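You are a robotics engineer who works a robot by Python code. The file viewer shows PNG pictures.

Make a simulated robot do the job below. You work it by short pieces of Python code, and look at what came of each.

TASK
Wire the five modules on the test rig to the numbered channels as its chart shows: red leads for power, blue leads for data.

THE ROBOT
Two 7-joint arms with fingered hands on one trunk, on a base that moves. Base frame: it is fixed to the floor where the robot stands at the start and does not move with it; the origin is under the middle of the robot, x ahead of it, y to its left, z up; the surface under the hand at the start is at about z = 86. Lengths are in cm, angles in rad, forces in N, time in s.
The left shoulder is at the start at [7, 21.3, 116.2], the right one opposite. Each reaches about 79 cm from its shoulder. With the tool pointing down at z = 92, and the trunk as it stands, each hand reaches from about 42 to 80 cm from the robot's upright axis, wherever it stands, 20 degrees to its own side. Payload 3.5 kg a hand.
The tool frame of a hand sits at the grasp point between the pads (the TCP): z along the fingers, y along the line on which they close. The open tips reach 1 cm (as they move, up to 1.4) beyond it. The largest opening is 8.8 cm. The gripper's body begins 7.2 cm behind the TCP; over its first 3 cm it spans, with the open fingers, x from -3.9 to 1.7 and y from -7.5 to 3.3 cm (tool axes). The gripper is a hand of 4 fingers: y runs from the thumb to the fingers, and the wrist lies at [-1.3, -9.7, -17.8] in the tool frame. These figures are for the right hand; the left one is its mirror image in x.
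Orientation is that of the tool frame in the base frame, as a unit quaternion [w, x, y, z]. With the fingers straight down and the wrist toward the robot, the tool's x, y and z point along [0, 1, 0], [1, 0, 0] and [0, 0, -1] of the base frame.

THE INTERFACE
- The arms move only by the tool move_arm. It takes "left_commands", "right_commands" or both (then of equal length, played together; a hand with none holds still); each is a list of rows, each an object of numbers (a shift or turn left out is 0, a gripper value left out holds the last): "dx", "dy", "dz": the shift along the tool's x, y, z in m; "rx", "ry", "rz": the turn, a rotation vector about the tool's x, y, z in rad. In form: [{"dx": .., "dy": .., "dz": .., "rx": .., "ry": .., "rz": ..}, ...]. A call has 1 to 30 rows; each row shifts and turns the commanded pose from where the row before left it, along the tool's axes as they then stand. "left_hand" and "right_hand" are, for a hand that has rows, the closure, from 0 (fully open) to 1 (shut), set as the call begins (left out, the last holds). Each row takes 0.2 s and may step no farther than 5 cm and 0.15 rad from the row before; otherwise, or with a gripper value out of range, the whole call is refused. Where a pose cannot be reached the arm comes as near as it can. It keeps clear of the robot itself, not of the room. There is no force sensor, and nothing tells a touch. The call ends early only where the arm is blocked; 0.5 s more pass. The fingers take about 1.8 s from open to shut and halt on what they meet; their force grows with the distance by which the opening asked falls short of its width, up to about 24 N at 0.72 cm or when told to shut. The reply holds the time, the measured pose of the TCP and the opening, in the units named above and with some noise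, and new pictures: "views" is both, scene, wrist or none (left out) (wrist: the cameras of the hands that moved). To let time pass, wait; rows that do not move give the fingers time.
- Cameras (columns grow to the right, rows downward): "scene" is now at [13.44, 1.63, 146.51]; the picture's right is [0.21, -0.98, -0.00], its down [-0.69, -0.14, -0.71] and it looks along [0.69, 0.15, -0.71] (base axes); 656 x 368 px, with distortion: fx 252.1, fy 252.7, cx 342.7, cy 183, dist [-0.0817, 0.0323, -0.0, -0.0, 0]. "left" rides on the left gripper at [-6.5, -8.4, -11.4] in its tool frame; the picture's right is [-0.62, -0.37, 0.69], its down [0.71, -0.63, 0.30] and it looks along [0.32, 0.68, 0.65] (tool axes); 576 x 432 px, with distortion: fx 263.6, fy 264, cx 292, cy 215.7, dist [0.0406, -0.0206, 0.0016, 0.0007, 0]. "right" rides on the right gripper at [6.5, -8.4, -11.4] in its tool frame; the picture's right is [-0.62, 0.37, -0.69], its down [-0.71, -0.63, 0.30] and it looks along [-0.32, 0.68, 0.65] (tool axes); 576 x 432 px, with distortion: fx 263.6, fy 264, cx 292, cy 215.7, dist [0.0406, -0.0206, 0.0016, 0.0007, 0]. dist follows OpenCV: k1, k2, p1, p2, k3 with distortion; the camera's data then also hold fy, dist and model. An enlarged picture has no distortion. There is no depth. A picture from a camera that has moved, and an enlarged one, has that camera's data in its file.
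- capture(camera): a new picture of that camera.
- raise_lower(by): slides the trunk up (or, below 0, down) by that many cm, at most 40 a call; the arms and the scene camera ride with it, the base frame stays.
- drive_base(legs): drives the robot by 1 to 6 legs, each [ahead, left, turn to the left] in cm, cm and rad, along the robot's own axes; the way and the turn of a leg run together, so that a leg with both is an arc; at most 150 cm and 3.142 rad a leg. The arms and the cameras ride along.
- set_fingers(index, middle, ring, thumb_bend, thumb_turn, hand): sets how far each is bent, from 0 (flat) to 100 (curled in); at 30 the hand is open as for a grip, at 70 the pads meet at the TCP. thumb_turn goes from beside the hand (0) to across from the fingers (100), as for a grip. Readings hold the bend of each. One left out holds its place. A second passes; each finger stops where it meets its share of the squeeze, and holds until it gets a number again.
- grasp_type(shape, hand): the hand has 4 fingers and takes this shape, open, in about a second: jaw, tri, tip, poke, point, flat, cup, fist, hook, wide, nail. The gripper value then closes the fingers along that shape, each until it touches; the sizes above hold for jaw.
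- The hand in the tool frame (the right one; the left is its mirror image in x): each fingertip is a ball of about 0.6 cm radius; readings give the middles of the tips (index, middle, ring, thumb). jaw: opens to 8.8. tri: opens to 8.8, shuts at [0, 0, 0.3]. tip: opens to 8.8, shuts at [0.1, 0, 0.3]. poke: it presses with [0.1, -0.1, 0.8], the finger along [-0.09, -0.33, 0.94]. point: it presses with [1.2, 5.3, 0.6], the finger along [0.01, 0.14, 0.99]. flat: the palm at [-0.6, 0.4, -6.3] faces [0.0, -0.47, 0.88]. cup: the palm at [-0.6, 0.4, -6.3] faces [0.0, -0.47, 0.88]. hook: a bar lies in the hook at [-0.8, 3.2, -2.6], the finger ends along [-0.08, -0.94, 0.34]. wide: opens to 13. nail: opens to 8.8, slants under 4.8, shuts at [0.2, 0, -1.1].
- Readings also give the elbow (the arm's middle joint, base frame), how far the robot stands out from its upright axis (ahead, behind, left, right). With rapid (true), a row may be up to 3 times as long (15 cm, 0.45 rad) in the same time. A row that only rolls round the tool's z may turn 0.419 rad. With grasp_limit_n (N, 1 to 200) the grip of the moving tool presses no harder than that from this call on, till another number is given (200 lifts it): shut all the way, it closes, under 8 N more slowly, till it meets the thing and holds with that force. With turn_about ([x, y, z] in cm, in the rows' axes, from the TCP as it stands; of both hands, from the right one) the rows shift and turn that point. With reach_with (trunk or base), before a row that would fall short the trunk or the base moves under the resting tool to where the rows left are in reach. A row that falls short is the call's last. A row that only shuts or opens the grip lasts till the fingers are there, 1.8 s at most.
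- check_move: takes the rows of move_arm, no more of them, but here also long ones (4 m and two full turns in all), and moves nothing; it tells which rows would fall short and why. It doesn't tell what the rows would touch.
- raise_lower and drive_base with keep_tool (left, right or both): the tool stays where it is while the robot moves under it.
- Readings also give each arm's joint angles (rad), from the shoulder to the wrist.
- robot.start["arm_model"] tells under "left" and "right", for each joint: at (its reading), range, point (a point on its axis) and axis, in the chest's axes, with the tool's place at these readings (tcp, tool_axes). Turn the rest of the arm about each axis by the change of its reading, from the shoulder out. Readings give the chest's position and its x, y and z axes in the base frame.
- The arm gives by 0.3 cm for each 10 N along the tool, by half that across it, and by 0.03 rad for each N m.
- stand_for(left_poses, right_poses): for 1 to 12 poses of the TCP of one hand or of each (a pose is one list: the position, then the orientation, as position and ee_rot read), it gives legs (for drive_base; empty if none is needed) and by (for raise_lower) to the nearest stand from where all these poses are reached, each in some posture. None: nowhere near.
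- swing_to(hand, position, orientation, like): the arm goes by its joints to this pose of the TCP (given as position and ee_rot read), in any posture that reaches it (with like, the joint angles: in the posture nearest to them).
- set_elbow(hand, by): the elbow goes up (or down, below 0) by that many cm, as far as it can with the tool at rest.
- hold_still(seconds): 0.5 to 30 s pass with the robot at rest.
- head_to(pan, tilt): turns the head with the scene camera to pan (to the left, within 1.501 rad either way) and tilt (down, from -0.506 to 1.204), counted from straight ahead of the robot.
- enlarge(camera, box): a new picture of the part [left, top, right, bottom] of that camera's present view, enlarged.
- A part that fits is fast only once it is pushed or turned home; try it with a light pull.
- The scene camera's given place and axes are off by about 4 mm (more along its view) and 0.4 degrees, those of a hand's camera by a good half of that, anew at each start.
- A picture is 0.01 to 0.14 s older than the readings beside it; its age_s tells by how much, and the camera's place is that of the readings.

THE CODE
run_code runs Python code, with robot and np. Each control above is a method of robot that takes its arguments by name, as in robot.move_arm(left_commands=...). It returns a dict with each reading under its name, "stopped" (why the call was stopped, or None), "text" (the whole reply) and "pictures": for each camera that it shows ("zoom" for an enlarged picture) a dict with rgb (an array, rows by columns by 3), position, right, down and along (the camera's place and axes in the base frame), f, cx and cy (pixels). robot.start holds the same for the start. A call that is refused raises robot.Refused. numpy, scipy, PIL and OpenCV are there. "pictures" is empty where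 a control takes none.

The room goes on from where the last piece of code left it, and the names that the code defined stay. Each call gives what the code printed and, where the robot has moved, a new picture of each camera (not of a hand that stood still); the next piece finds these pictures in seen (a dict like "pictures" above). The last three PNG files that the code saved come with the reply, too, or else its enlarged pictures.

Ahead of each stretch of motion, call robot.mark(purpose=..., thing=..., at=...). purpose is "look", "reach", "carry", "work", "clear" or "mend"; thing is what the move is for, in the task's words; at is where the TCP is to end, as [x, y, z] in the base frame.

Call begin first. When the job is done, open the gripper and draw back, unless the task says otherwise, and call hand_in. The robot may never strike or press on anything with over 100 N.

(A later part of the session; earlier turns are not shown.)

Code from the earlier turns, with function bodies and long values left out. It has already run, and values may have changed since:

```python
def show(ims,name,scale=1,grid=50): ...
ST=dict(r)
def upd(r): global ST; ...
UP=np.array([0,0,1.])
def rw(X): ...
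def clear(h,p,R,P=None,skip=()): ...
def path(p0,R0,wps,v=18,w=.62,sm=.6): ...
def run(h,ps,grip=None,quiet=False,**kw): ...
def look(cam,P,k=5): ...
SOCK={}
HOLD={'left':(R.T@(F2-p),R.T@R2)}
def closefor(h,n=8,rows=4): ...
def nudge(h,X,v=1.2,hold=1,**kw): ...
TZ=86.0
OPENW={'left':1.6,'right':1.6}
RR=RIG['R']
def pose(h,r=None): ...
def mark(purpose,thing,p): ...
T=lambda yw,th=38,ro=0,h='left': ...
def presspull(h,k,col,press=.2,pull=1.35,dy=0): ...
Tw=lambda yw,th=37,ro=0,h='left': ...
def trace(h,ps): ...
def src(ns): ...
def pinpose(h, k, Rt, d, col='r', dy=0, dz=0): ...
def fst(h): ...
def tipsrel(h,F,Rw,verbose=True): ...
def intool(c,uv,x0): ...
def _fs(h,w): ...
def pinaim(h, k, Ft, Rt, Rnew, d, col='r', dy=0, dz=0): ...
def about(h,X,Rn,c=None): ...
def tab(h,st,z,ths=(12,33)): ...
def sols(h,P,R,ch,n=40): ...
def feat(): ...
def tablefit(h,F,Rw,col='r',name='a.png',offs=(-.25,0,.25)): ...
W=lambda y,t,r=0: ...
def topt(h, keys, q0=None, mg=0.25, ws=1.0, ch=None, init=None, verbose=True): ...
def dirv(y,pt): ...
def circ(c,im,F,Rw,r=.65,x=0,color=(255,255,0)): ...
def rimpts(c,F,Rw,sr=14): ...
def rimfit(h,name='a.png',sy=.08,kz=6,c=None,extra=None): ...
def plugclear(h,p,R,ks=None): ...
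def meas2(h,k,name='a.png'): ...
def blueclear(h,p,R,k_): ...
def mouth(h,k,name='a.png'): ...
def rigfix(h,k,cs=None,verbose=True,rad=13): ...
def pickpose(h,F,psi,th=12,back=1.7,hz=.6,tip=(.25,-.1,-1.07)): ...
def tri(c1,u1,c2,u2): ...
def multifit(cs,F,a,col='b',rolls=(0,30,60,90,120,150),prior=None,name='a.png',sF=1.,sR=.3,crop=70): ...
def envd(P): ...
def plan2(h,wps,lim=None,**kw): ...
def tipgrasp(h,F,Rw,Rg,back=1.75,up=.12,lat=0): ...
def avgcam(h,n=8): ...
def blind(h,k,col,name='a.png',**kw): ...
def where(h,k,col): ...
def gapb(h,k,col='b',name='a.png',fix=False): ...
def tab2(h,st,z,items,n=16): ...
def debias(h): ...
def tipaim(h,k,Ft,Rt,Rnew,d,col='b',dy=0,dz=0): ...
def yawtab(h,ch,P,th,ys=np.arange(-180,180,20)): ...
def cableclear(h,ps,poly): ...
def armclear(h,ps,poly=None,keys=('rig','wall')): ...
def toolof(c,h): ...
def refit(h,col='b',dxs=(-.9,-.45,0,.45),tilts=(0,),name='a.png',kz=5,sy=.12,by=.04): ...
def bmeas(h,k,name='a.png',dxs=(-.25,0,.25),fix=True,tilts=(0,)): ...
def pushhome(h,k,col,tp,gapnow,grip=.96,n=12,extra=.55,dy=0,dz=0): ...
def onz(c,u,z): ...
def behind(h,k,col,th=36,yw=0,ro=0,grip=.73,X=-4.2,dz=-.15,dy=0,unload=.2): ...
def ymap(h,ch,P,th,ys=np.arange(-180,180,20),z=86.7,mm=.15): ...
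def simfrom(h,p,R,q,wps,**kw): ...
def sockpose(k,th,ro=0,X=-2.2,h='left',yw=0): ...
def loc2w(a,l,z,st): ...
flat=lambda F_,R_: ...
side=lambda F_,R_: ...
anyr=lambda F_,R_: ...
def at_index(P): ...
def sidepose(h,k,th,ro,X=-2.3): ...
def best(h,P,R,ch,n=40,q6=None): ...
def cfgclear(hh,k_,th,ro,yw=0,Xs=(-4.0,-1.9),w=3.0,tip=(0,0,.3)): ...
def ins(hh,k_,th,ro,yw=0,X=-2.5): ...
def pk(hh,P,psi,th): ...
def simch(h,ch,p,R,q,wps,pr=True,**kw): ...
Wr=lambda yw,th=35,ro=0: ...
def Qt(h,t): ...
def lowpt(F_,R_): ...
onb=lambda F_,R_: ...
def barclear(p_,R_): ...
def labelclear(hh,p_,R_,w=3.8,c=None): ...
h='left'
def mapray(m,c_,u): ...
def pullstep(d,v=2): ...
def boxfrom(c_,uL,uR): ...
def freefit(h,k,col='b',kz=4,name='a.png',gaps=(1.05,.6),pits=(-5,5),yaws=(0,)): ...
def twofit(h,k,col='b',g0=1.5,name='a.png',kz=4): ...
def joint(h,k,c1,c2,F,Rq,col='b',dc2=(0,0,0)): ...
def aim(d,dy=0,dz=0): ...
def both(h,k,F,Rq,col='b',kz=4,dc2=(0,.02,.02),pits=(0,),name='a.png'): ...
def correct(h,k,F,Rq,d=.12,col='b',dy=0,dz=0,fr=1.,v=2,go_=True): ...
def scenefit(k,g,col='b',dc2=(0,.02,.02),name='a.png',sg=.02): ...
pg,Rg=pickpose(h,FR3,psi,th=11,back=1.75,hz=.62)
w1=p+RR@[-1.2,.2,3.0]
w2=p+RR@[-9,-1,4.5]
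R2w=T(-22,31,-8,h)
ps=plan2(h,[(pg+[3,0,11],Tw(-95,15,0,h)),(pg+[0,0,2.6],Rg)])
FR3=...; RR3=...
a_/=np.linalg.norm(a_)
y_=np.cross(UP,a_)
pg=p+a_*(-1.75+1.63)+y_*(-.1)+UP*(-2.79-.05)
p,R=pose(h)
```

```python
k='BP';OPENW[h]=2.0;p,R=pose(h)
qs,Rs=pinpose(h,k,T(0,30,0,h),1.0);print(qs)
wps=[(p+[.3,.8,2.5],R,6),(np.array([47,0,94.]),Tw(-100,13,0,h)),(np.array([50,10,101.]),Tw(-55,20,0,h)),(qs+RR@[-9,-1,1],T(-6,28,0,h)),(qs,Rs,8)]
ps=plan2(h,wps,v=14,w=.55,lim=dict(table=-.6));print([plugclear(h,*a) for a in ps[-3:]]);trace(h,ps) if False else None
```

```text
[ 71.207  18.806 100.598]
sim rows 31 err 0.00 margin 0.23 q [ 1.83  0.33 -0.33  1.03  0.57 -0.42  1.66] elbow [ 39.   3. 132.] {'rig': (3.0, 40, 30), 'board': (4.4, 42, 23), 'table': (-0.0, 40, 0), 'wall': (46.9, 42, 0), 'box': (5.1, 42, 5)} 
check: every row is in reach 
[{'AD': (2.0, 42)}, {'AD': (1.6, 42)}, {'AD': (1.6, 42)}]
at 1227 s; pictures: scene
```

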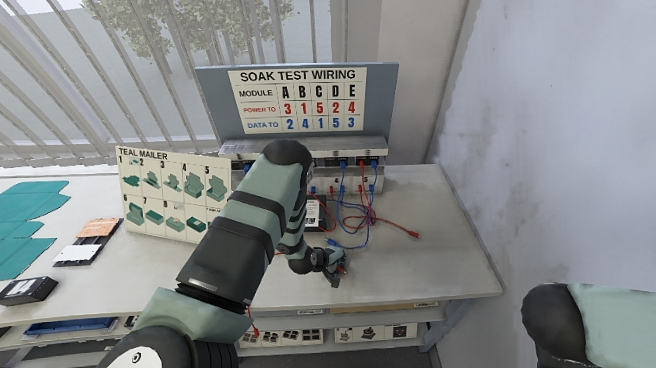

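```python
mark('carry','red lead from channel 1 to module B power',qs)
run(h,ps+[ps[-1]],grasp_limit_n=8);fst(h)
refit(h,'r',dxs=(-.3,0,.3),tilts=(0,15),name=None);Ft,Rt=meas2(h,k)
```

```text
t 1235.3 left [ 71.13  18.7  100.46] err [-0.08 -0.11 -0.14] [0.  0.3 0.1] open 0.75 q [ 1.84  0.31 -0.38  1.06  0.51 -0.42  1.7 ] chest z 127.35
 open 0.75 tips [[-0.32, 0.85, -1.06], [-0.22, -1.3, -1.12]] dist 2.15 bend [74.0, 98.0, 100.0, 50.0, 100.0] t 1235.3
 refit [102, 101, 101, 100] [-1.98 -0.36 -0.9 ] tilt 6.9 yaw -2.3 yaw -2.9 pitch 22.9 roll 1.0 [[-1.72, 1.14, -0.04], [-1.74, -1.01, 0.0]]
 rigfix n 5 shift(rig) [-0.05   0.133 -0.058] rot [-0.01  -0.054  0.046] resid [0.01 0.   0.   0.   0.  ]
 rimfit [-2.14 -0.36 -0.95] tilt 6.6 yaw -2.6 rim 19 edges 79 [[-1.87, 1.13, -0.1], [-1.88, -1.02, -0.05]]
 front [-1.98 -0.02 -0.31] ball [-1.34 -0.05 -0.03] yaw -2.9 pitch 23.1 roll 1.1
at 1235 s; pictures: scene, left, a.png
```

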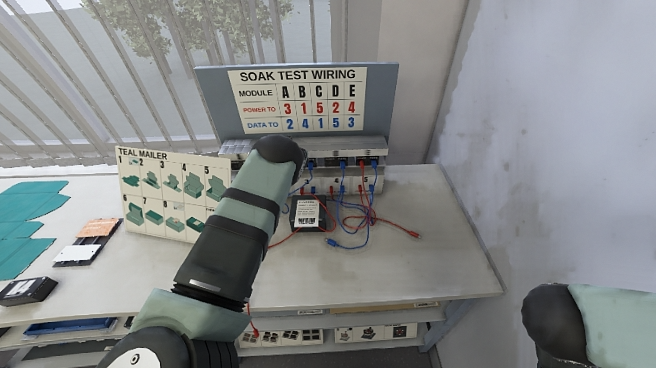

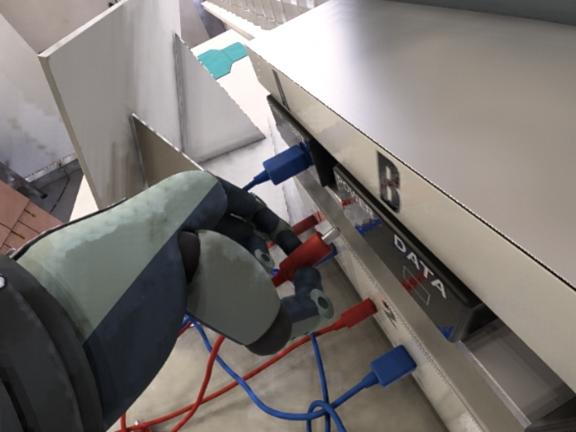

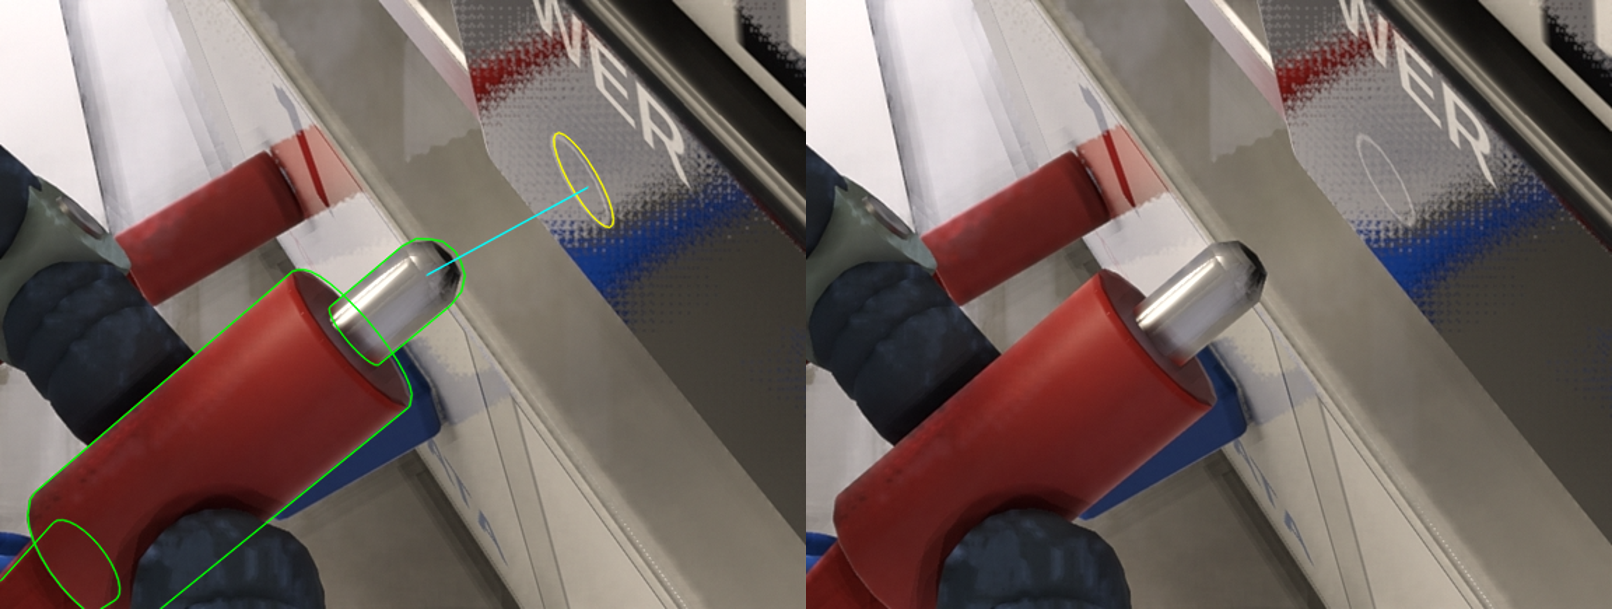

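```python
Rn=T(2.5,24,0,h);q=pinaim(h,k,Ft,Rt,Rn,-.36);q0=pinaim(h,k,Ft,Rt,Rn,.3)
print(clear(h,q,Rn,None,('wall',)),plugclear(h,q,Rn))
mark('work','red plug into BP (module B power)',q)
p,R=pose(h);run(h,path(p,R,[(q0,Rn,2),(q,Rn,1)],w=.25,sm=.3)+[(q,Rn)]);fst(h)
F,Rw=mouth(h,k)
```

```text
{'rig': (1.7, 43), 'board': (7.0, 32), 'table': (15.0, 46), 'box': (10.2, 44)} {'AD': (1.7, 42)}
t 1237.4 left [ 72.37  18.63 100.74] err [ 0.03 -0.14  0.03] [-0.1 -0.2 -0.2] open 0.81 q [ 1.72  0.33 -0.42  0.77  0.5  -0.72  1.64] chest z 127.35
 open 0.81 tips [[-0.32, 0.85, -1.06], [-0.17, -1.25, -1.21]] dist 2.11 bend [74.0, 98.0, 100.0, 50.0, 100.0] t 1237.4
few matches 0
 (face match failed, last correction used)
 gap 0.73 yaw -1.0 pitch 18.7 roll 0.7 edges 101 tips mid(rig) [-2.38 -0.06 -0.77] tips vs plug [[-1.71, 0.98, -0.03], [-1.74, -1.13, 0.11]] open 0.81 camX -0.63
at 1237 s; pictures: scene, left, a.png
```

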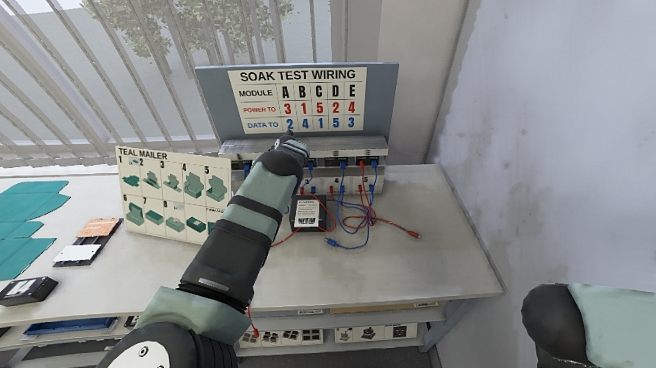

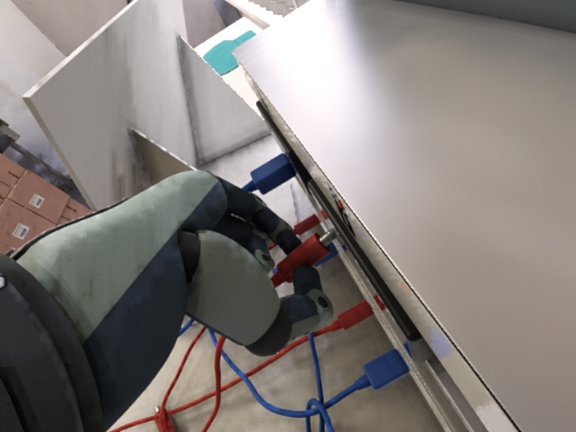

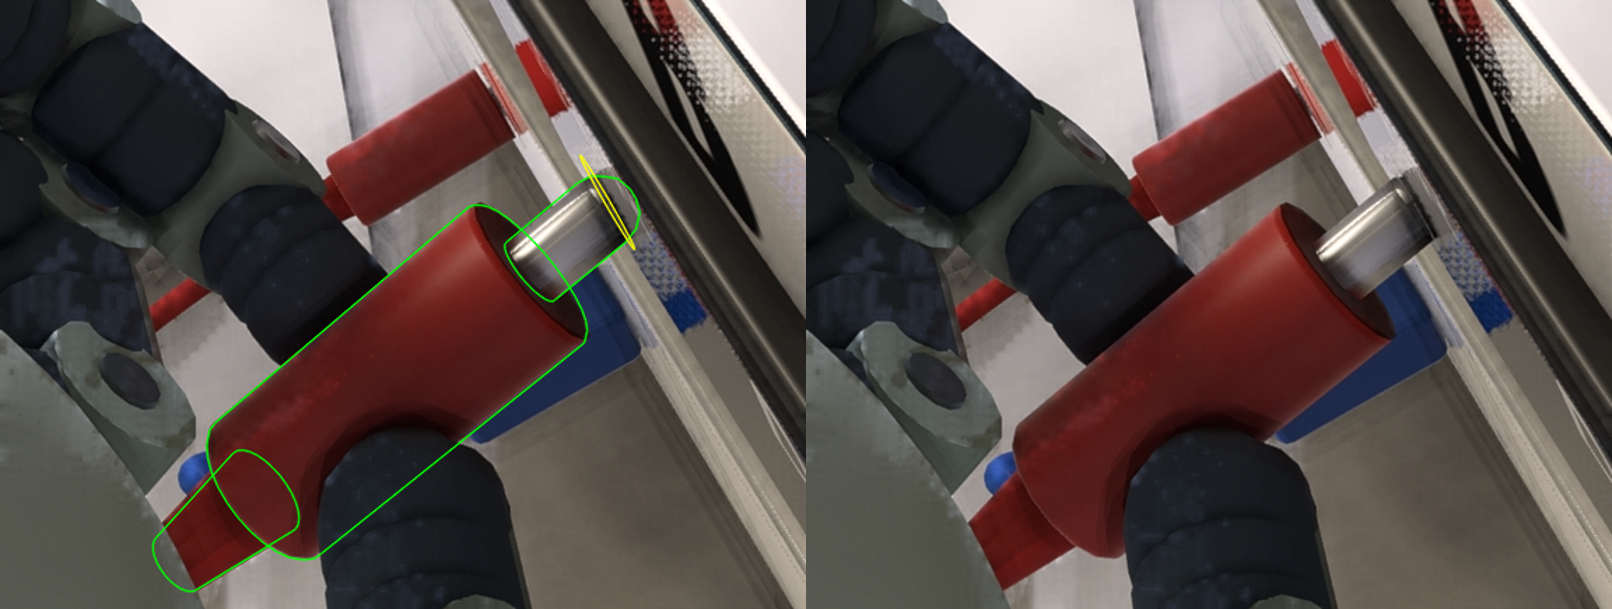

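```python
p,R=pose(h);R1=T(2.5,22.5,0,h);R2n=T(2.5,21,0,h)
a=about(h,[.03,.03,.42],R1);b=about(h,[.10,.05,.82],R2n);c_=b+RR@[.2,0,0]
print(clear(h,c_,R2n,None,('wall',)),plugclear(h,c_,R2n))
run(h,path(p,R,[(a,R1),(b,R2n),(c_,R2n)],v=.8,w=.2,sm=.2)+[(c_,R2n)]);fst(h)
F,Rw=mouth(h,k)
```

```text
{'rig': (1.4, 44), 'board': (6.9, 32), 'table': (16.0, 46), 'box': (11.0, 44)} {'AD': (2.3, 42)}
t 1239.4 left [ 72.57  18.79 101.55] err [-0.03  0.09  0.  ] [-0.2 -0.3  0.2] open 0.76 q [ 1.69  0.35 -0.46  0.68  0.47 -0.83  1.61] chest z 127.38
 open 0.76 tips [[-0.32, 0.85, -1.06], [-0.11, -1.2, -1.16]] dist 2.06 bend [74.0, 100.0, 100.0, 50.0, 100.0] t 1239.4
few matches 0
 (face match failed, last correction used)
 gap 0.69 yaw -7.1 pitch 4.4 roll 0.2 edges 89 tips mid(rig) [-2.13  0.1   0.01] tips vs plug [[-1.47, 0.86, 0.18], [-1.36, -1.2, 0.21]] open 0.76 camX 0.14
at 1239 s; pictures: scene, left, a.png
```

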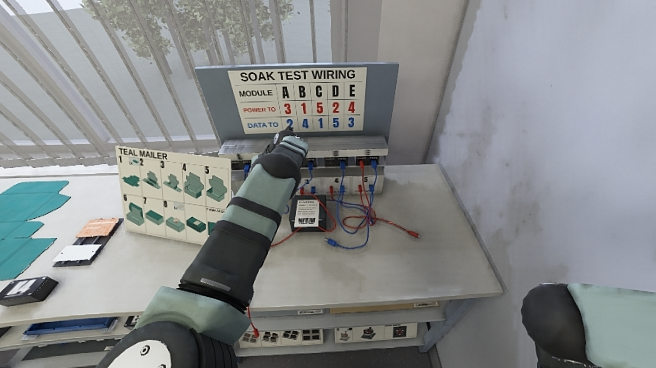

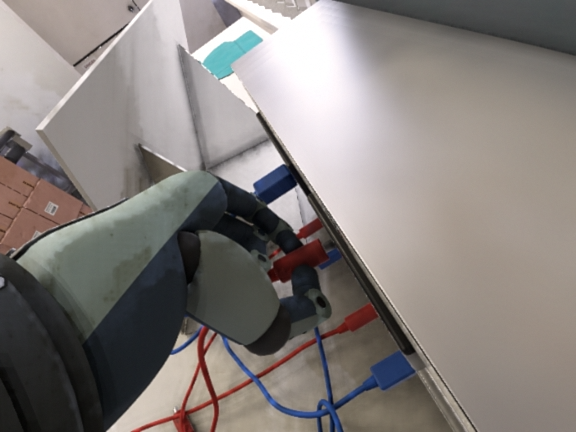

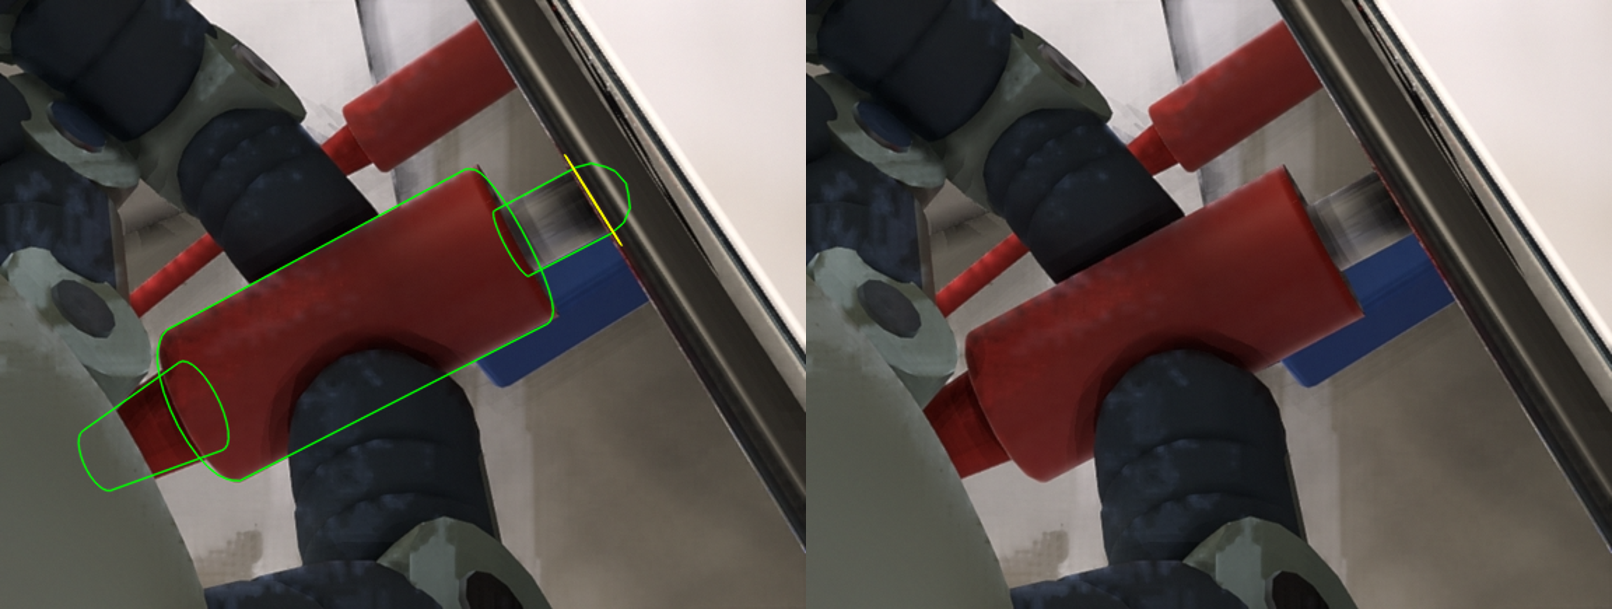

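```python
nudge(h,[.06,-.24,.05],v=.5,hold=2);fst(h);F,Rw=mouth(h,k)
c=look('scene',[rw(SOCK[k]+[-1.8,0,0])],12);show([c['rgb']],'b.png',scale=1.3,grid=0)
```

```text
t 1240.7 left [ 72.62  18.55 101.46] err [-0.03 -0.01 -0.14] [-0.   0.  -0.1] open 0.7 q [ 1.68  0.34 -0.46  0.66  0.47 -0.84  1.61] chest z 127.24
 open 0.7 tips [[-0.32, 0.85, -1.06], [-0.14, -1.16, -1.14]] dist 2.02 bend [74.0, 100.0, 100.0, 50.0, 100.0] t 1240.7
few matches 0
 (face match failed, last correction used)
 gap 0.64 yaw 2.8 pitch -3.5 roll -0.1 edges 121 tips mid(rig) [-2.09 -0.12 -0.08] tips vs plug [[-1.33, 1.03, -0.17], [-1.54, -0.98, -0.17]] open 0.7 camX 0.15
at 1241 s; pictures: scene, a.png, b.png
```

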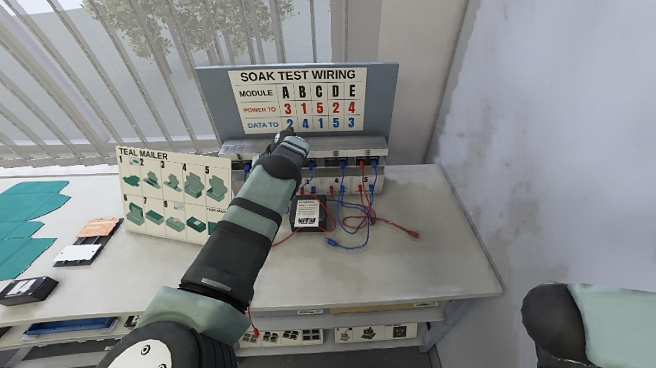

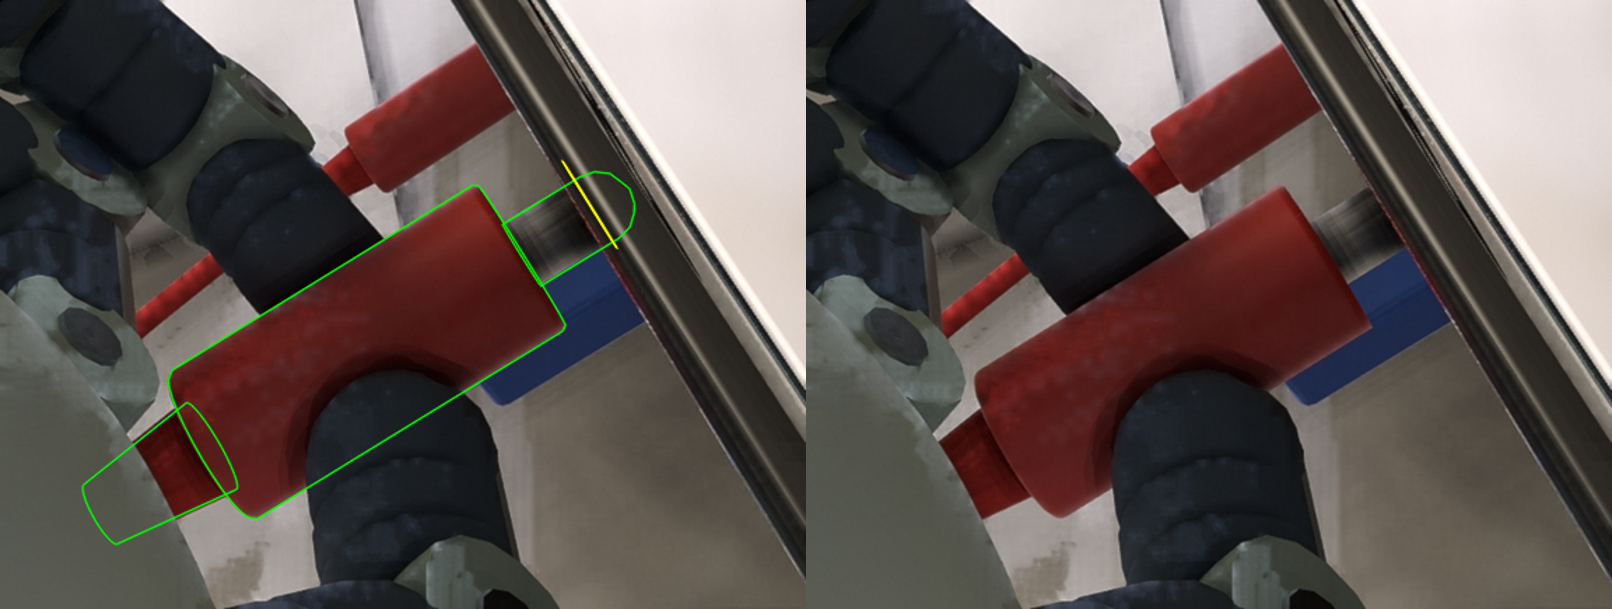

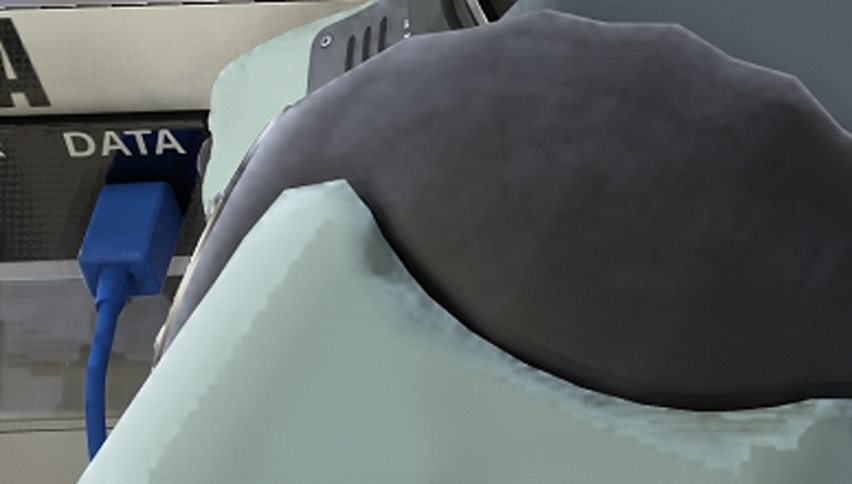

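```python
nudge(h,[.27,.04,.05],v=.6,hold=2,grasp_limit_n=10);fst(h);F,Rw=mouth(h,k)
```

```text
t 1242.0 left [ 72.94  18.51 101.77] err [ 0.06 -0.11  0.26] [-0.1  0.1  0. ] open 0.77 q [ 1.67  0.35 -0.47  0.63  0.46 -0.86  1.61] chest z 127.24
 open 0.77 tips [[-0.29, 0.77, -1.16], [-0.14, -1.16, -1.14]] dist 1.94 bend [74.0, 100.0, 100.0, 50.0, 100.0] t 1242.0
few matches 0
 (face match failed, last correction used)
 gap 0.59 yaw 0.8 pitch -2.7 roll -0.6 edges 105 tips mid(rig) [-1.8  -0.24  0.27] tips vs plug [[-1.19, 0.87, 0.3], [-1.26, -1.06, 0.22]] open 0.77 camX 0.35
at 1242 s; pictures: scene, a.png
```

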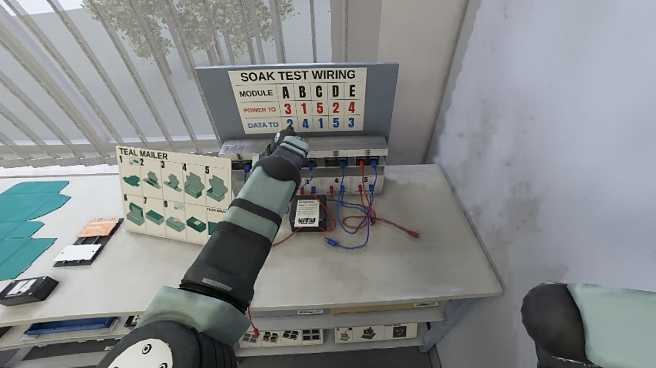

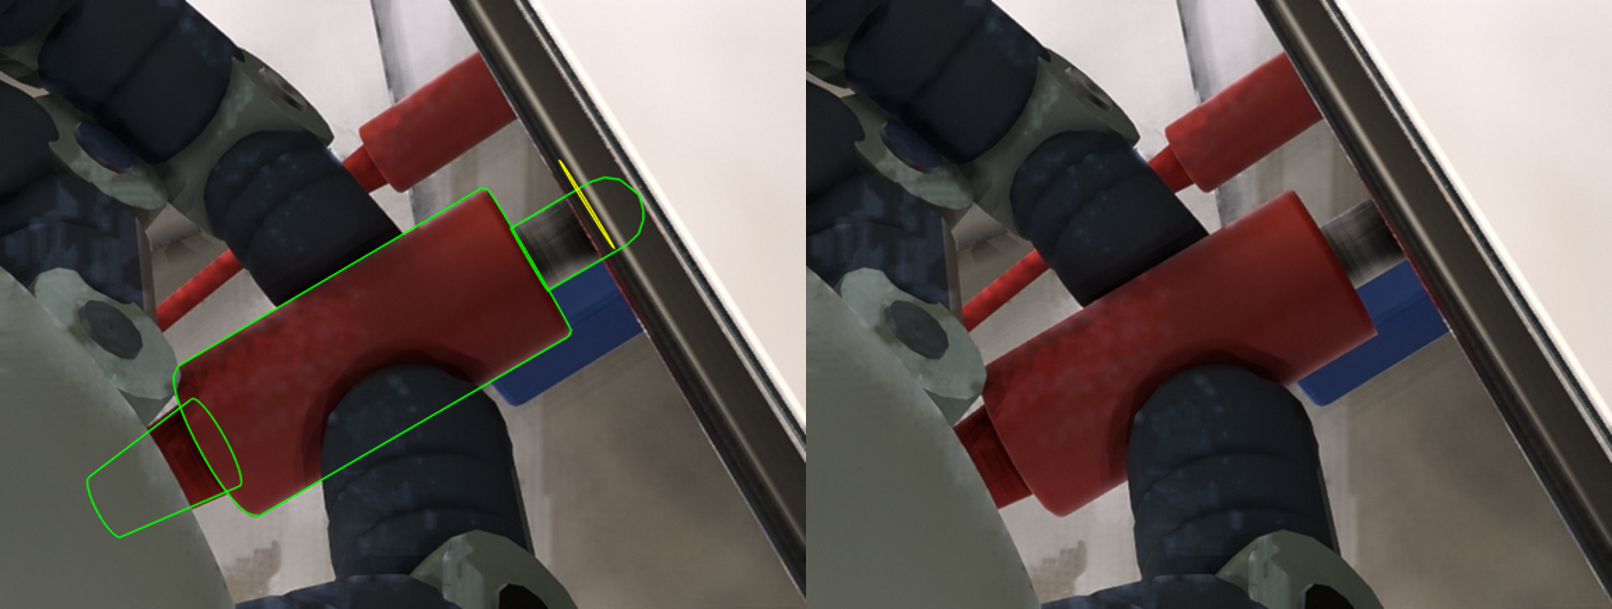

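```python
p,R=pose(h);Rn=T(1,30,0,h);q=about(h,[.03,0,-.08],Rn)
run(h,path(p,R,[(q,Rn)],v=1,w=.2,sm=.3)+[(q,Rn)]);fst(h);rigfix(h,k);F,Rw=mouth(h,k)
```

```text
t 1243.8 left [ 73.08  18.71 101.5 ] err [-0.07  0.19 -0.24] [-0.   0.3  0.3] open 0.82 q [ 1.78  0.33 -0.39  0.89  0.52 -0.54  1.67] chest z 127.24
 open 0.82 tips [[-0.3, 0.94, -1.08], [-0.2, -1.12, -1.16]] dist 2.06 bend [74.0, 100.0, 100.0, 50.0, 100.0] t 1243.8
 rigfix n 2 shift(rig) [0.063 0.021 0.149] rot [ 0.025 -0.015 -0.02 ] resid [0. 0.]
 gap 0.52 yaw 0.4 pitch -2.4 roll -0.1 edges 98 tips mid(rig) [-1.66 -0.05  0.15] tips vs plug [[-1.08, 0.98, 0.08], [-1.2, -1.08, 0.09]] open 0.82 camX -1.57
at 1244 s; pictures: scene, left, a.png
```

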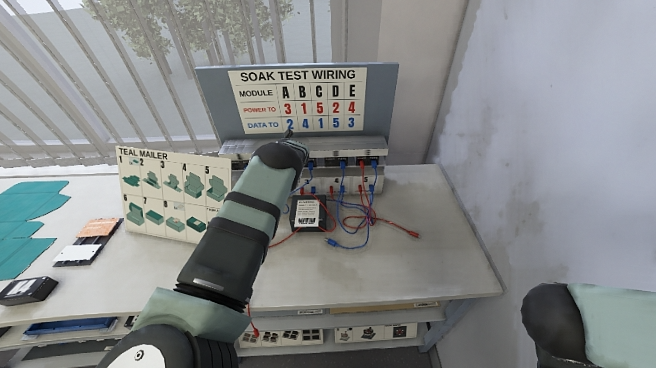

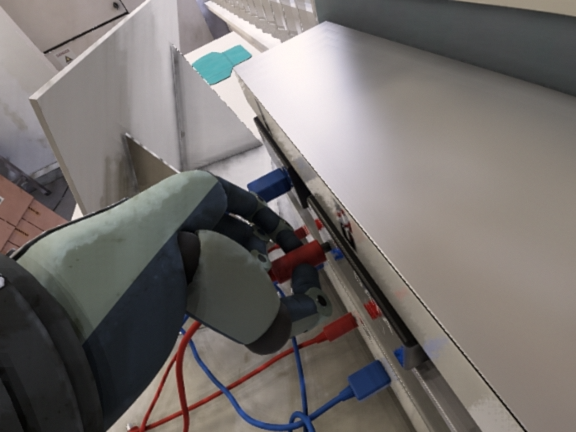

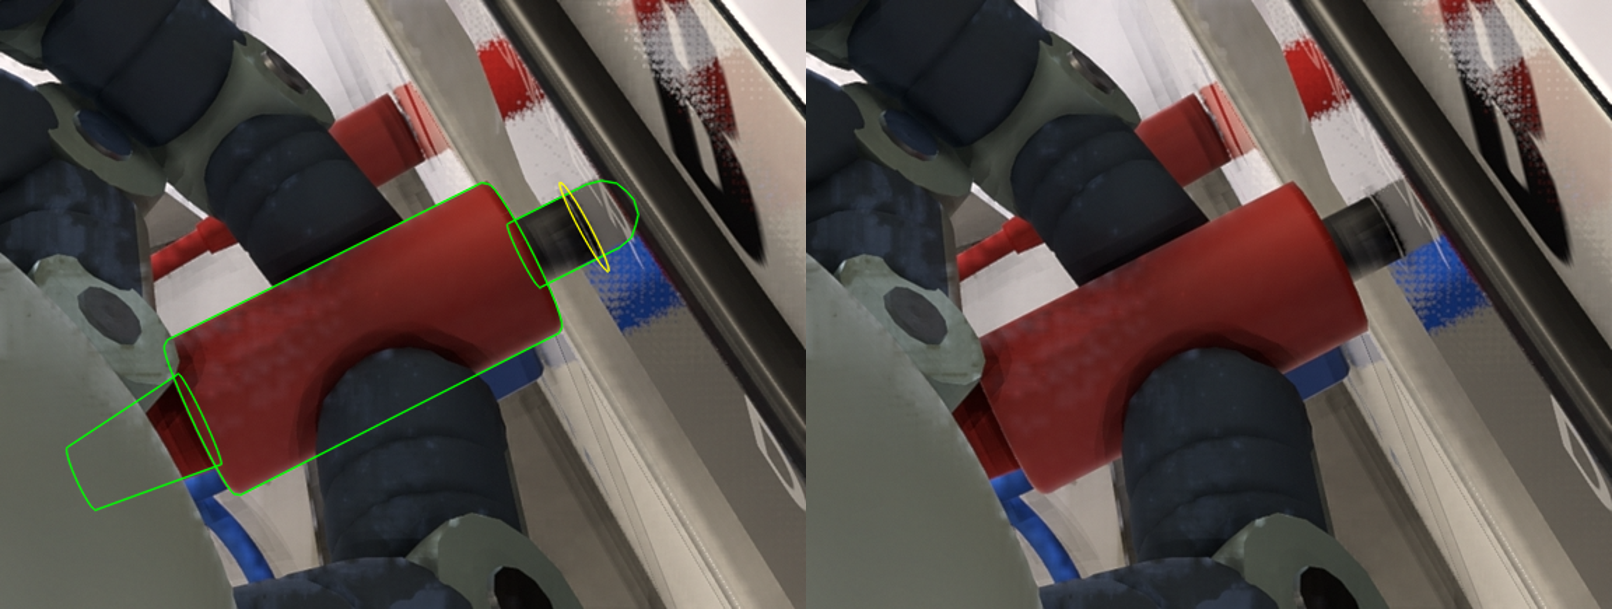

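```python
F,Rp,tp=behind(h,k,'r',th=30,grip=.79,X=-3.9,dz=.05)
```

```text
{'rig': (3.5, 40), 'board': (6.0, 32), 'table': (15.4, 46), 'box': (10.2, 44)} {'AD': (2.3, 42)}
t 1245.9 left [ 70.84  18.43 101.54] err [ 0.14 -0.08  0.14] [ 0.1  0.3 -0.1] open 1.95 q [ 1.88  0.31 -0.36  1.09  0.54 -0.42  1.68] chest z 127.39
 open 1.95 tips [[-0.19, 1.56, -1.08], [-0.13, -1.6, -1.23]] dist 3.16 bend [71.0, 93.0, 95.0, 50.0, 100.0] t 1245.9
 GAP 0.50 [ 0.02 -0.1 ] yaw 2.8 pitch 1.6 roll -0.1 edges 171 tips [[-4.05, 1.58, 0.13], [-4.17, -1.58, 0.24]] mid [-4.11  0.    0.18] open 1.95 hand yaw 0 th 30 roll -0 camX -3.9
at 1246 s; pictures: scene, left, a.png
```

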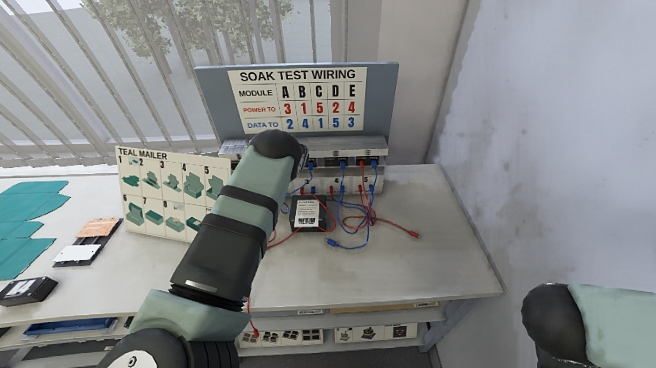

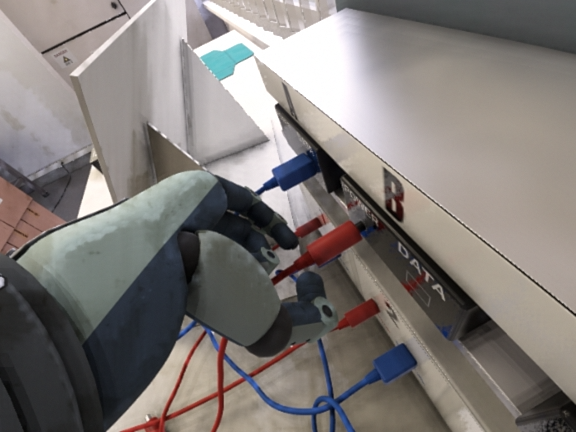

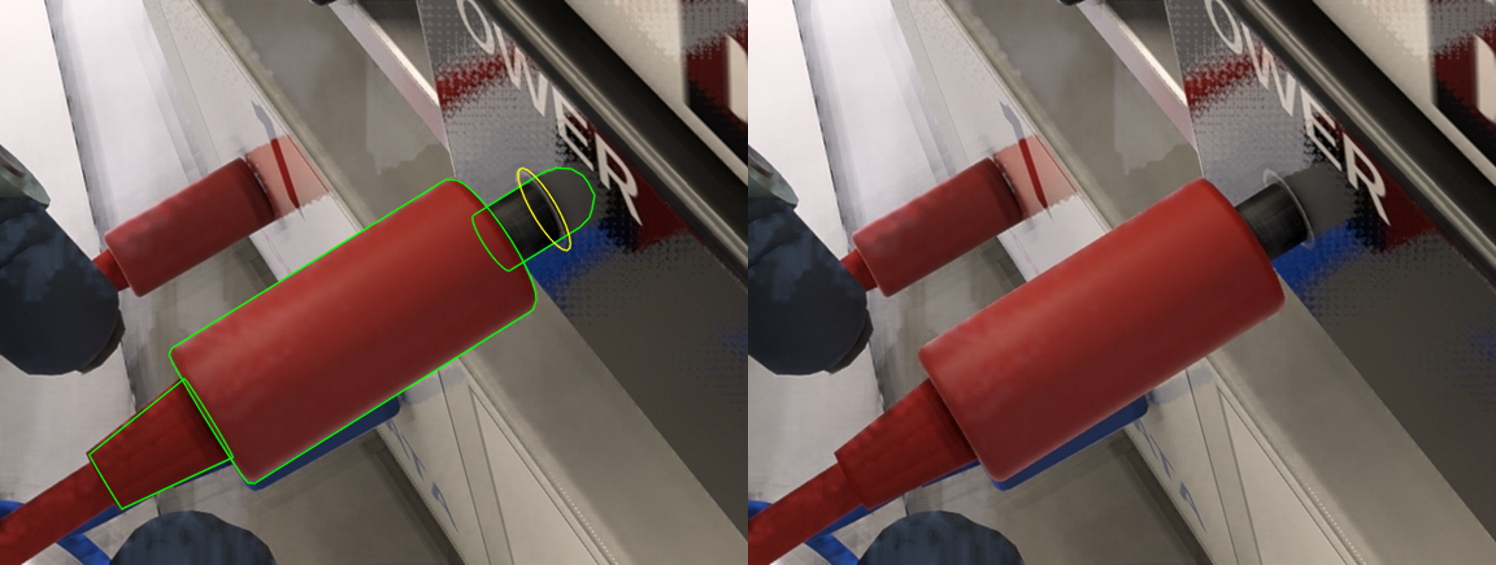

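```python
p,R=pose(h);a=p+RR@[.15,.05,-.2];b=a+RR@[1.25,0,0]
mark('work','red plug in BP: push it home from behind',b)
run(h,path(p,R,[(a,R)],v=1,sm=.2)+[(a,R)]*3,grip=.96,grasp_limit_n=14);fst(h)
F,Rp,tp=gapb(h,k,'r',fix=True)
```

```text
t 1248.5 left [ 70.89  18.5  101.31] err [-0.09  0.01 -0.03] [-0.   0.  -0.1] open 0.23 q [ 1.87  0.31 -0.36  1.08  0.54 -0.42  1.68] chest z 127.4
 open 0.23 tips [[-0.21, 0.61, -0.99], [-0.23, -1.01, -1.1]] dist 1.62 bend [75.0, 96.0, 98.0, 50.0, 100.0] t 1248.5
 GAP 0.51 [ 0.03 -0.14] yaw 1.9 pitch 4.6 roll -0.0 edges 156 tips [[-3.96, 0.67, -0.2], [-3.99, -0.95, -0.09]] mid [-3.98 -0.14 -0.15] open 0.23 hand yaw 0 th 30 roll -0 camX -3.8
at 1249 s; pictures: scene, left, a.png
```

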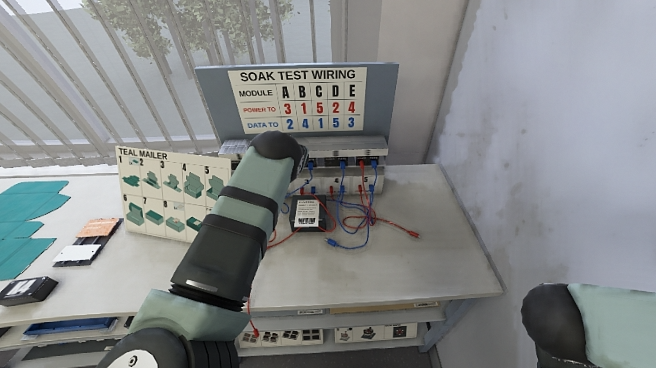

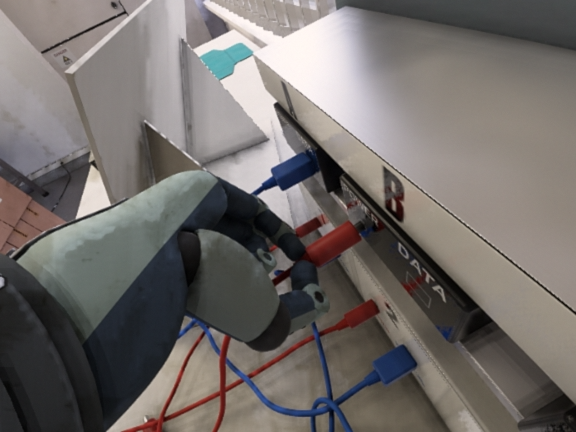

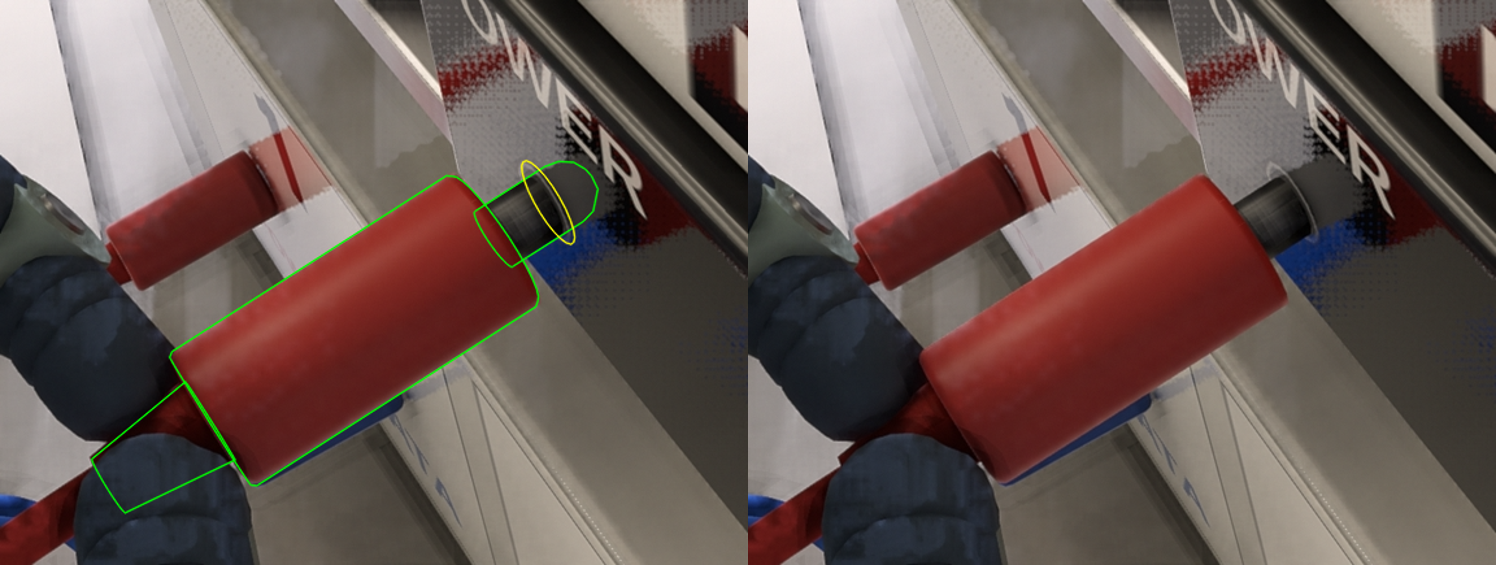

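```python
p,R=pose(h);b=p+RR@[1.25,.08,.03]
run(h,path(p,R,[(b,R)],v=1.3,sm=.2)+[(b,R)]);fst(h)
F,Rp,tp=gapb(h,k,'r',fix=True)
```

```text
t 1250.2 left [ 71.13  18.82 101.23] err [-1.    0.11 -0.11] [-0.3  0.1 -0.4] open 0.33 q [ 1.82  0.32 -0.37  1.    0.54 -0.47  1.68] chest z 127.32
 open 0.33 tips [[-0.32, 0.68, -1.0], [-0.14, -0.9, -1.2]] dist 1.60 bend [75.0, 94.0, 96.0, 50.0, 100.0] t 1250.2
 GAP 0.44 [ 0.12 -0.17] yaw -3.3 pitch 5.9 roll 0.2 edges 158 tips [[-3.63, 1.14, -0.24], [-3.86, -0.45, -0.16]] mid [-3.75  0.34 -0.2 ] open 0.33 hand yaw 1 th 30 roll -0 camX -3.5
at 1250 s; pictures: scene, left, a.png
```

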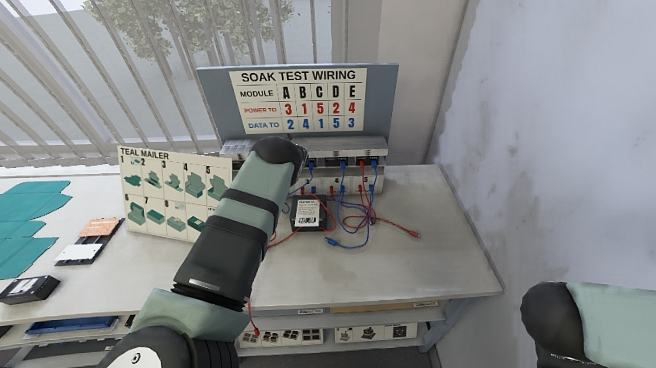

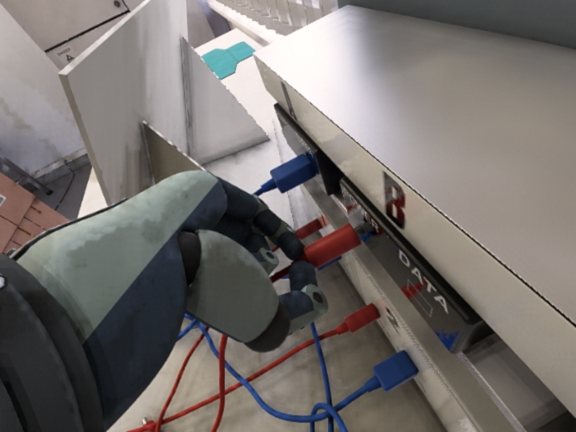

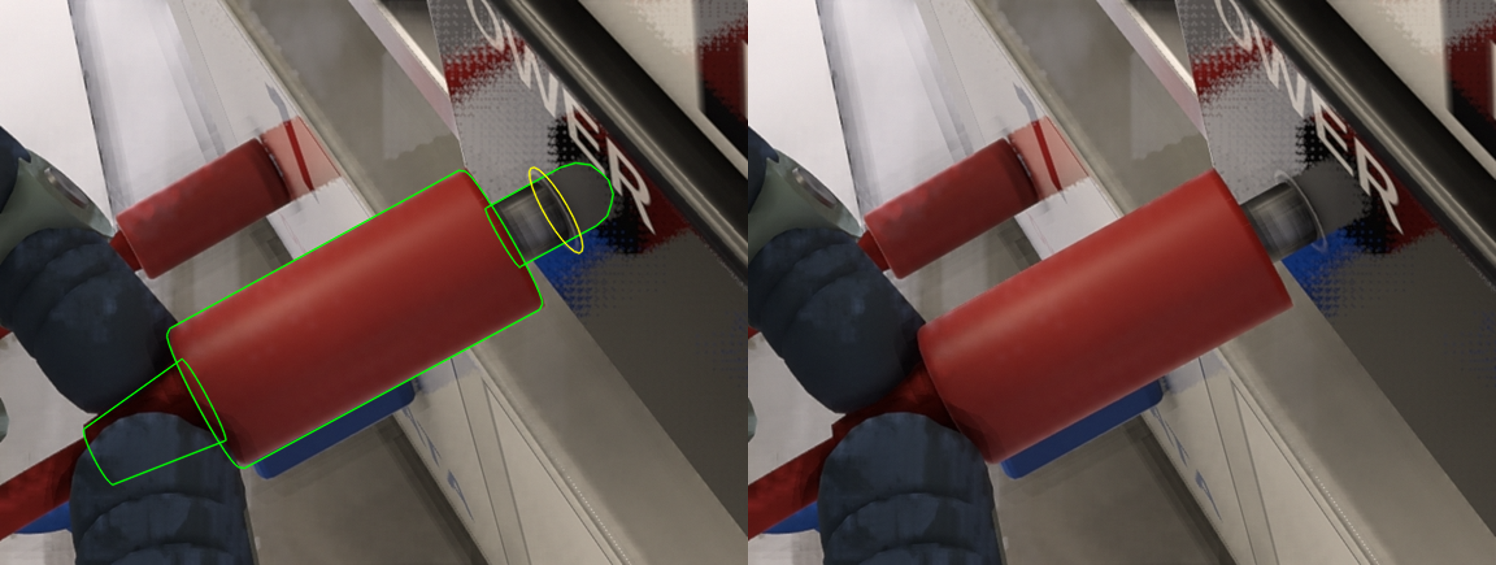

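```python
nudge(h,[0,-.25,.25],v=.5,hold=2);fst(h)
F,Rp,tp=gapb(h,k,'r',fix=True)
```

```text
t 1251.7 left [ 71.49  18.64 101.5 ] err [0.33 0.07 0.02] [-0.  -0.3 -0.1] open 0.37 q [ 1.83  0.32 -0.37  1.    0.54 -0.47  1.68] chest z 127.32
 open 0.37 tips [[-0.32, 0.71, -1.1], [-0.14, -0.9, -1.2]] dist 1.62 bend [75.0, 94.0, 96.0, 50.0, 100.0] t 1251.7
 GAP -0.01 [ 0.03 -0.04] yaw 0.8 pitch 0.4 roll -0.0 edges 129 tips [[-3.35, 1.05, 0.08], [-3.53, -0.57, 0.08]] mid [-3.44  0.24  0.08] open 0.37 hand yaw 1 th 30 roll -0 camX -3.2
at 1252 s; pictures: scene, left, a.png
```

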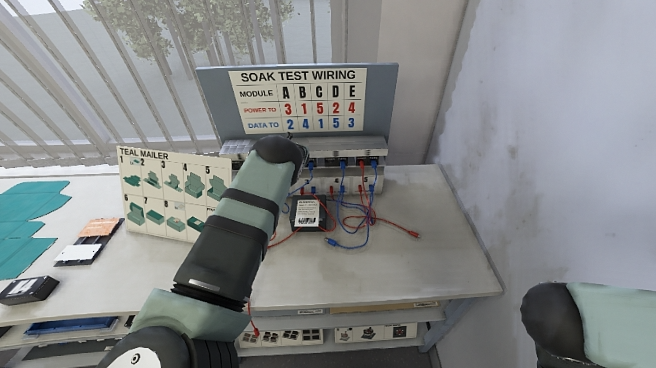

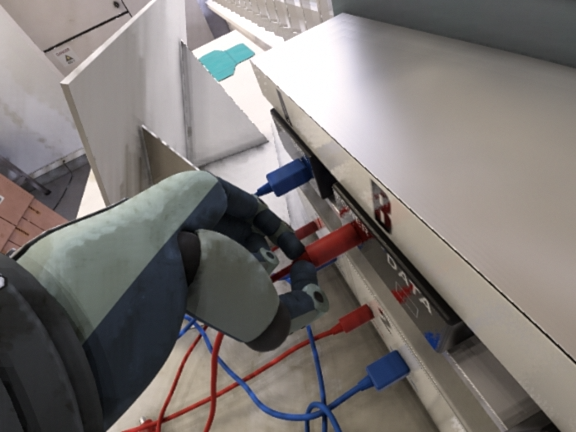

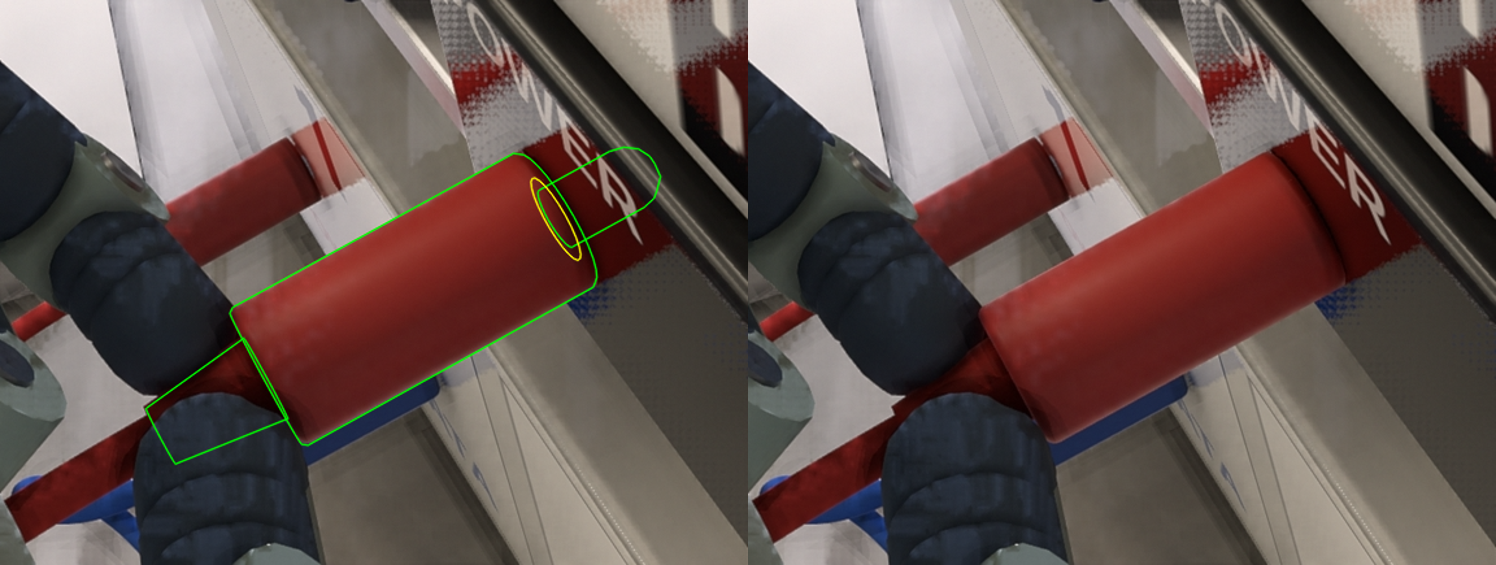

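```python
F,Rp,x=presspull(h,k,'r',press=.05,pull=1.6)
```

```text
t 1253.4 left [ 70.78  18.29 101.67] err [ 0.83 -0.19  0.17] [ 0.4 -0.4  0.6] open 0.18 q [ 1.89  0.31 -0.36  1.11  0.55 -0.4   1.69] chest z 127.22
 GAP -0.00 [ 0.   -0.02] yaw 2.1 pitch 1.2 roll -0.0 edges 130 tips [[-3.84, 0.54, 0.1], [-4.13, -0.88, 0.3]] mid [-3.99 -0.17  0.2 ] open 0.18
at 1253 s; pictures: scene, left, a.png
```

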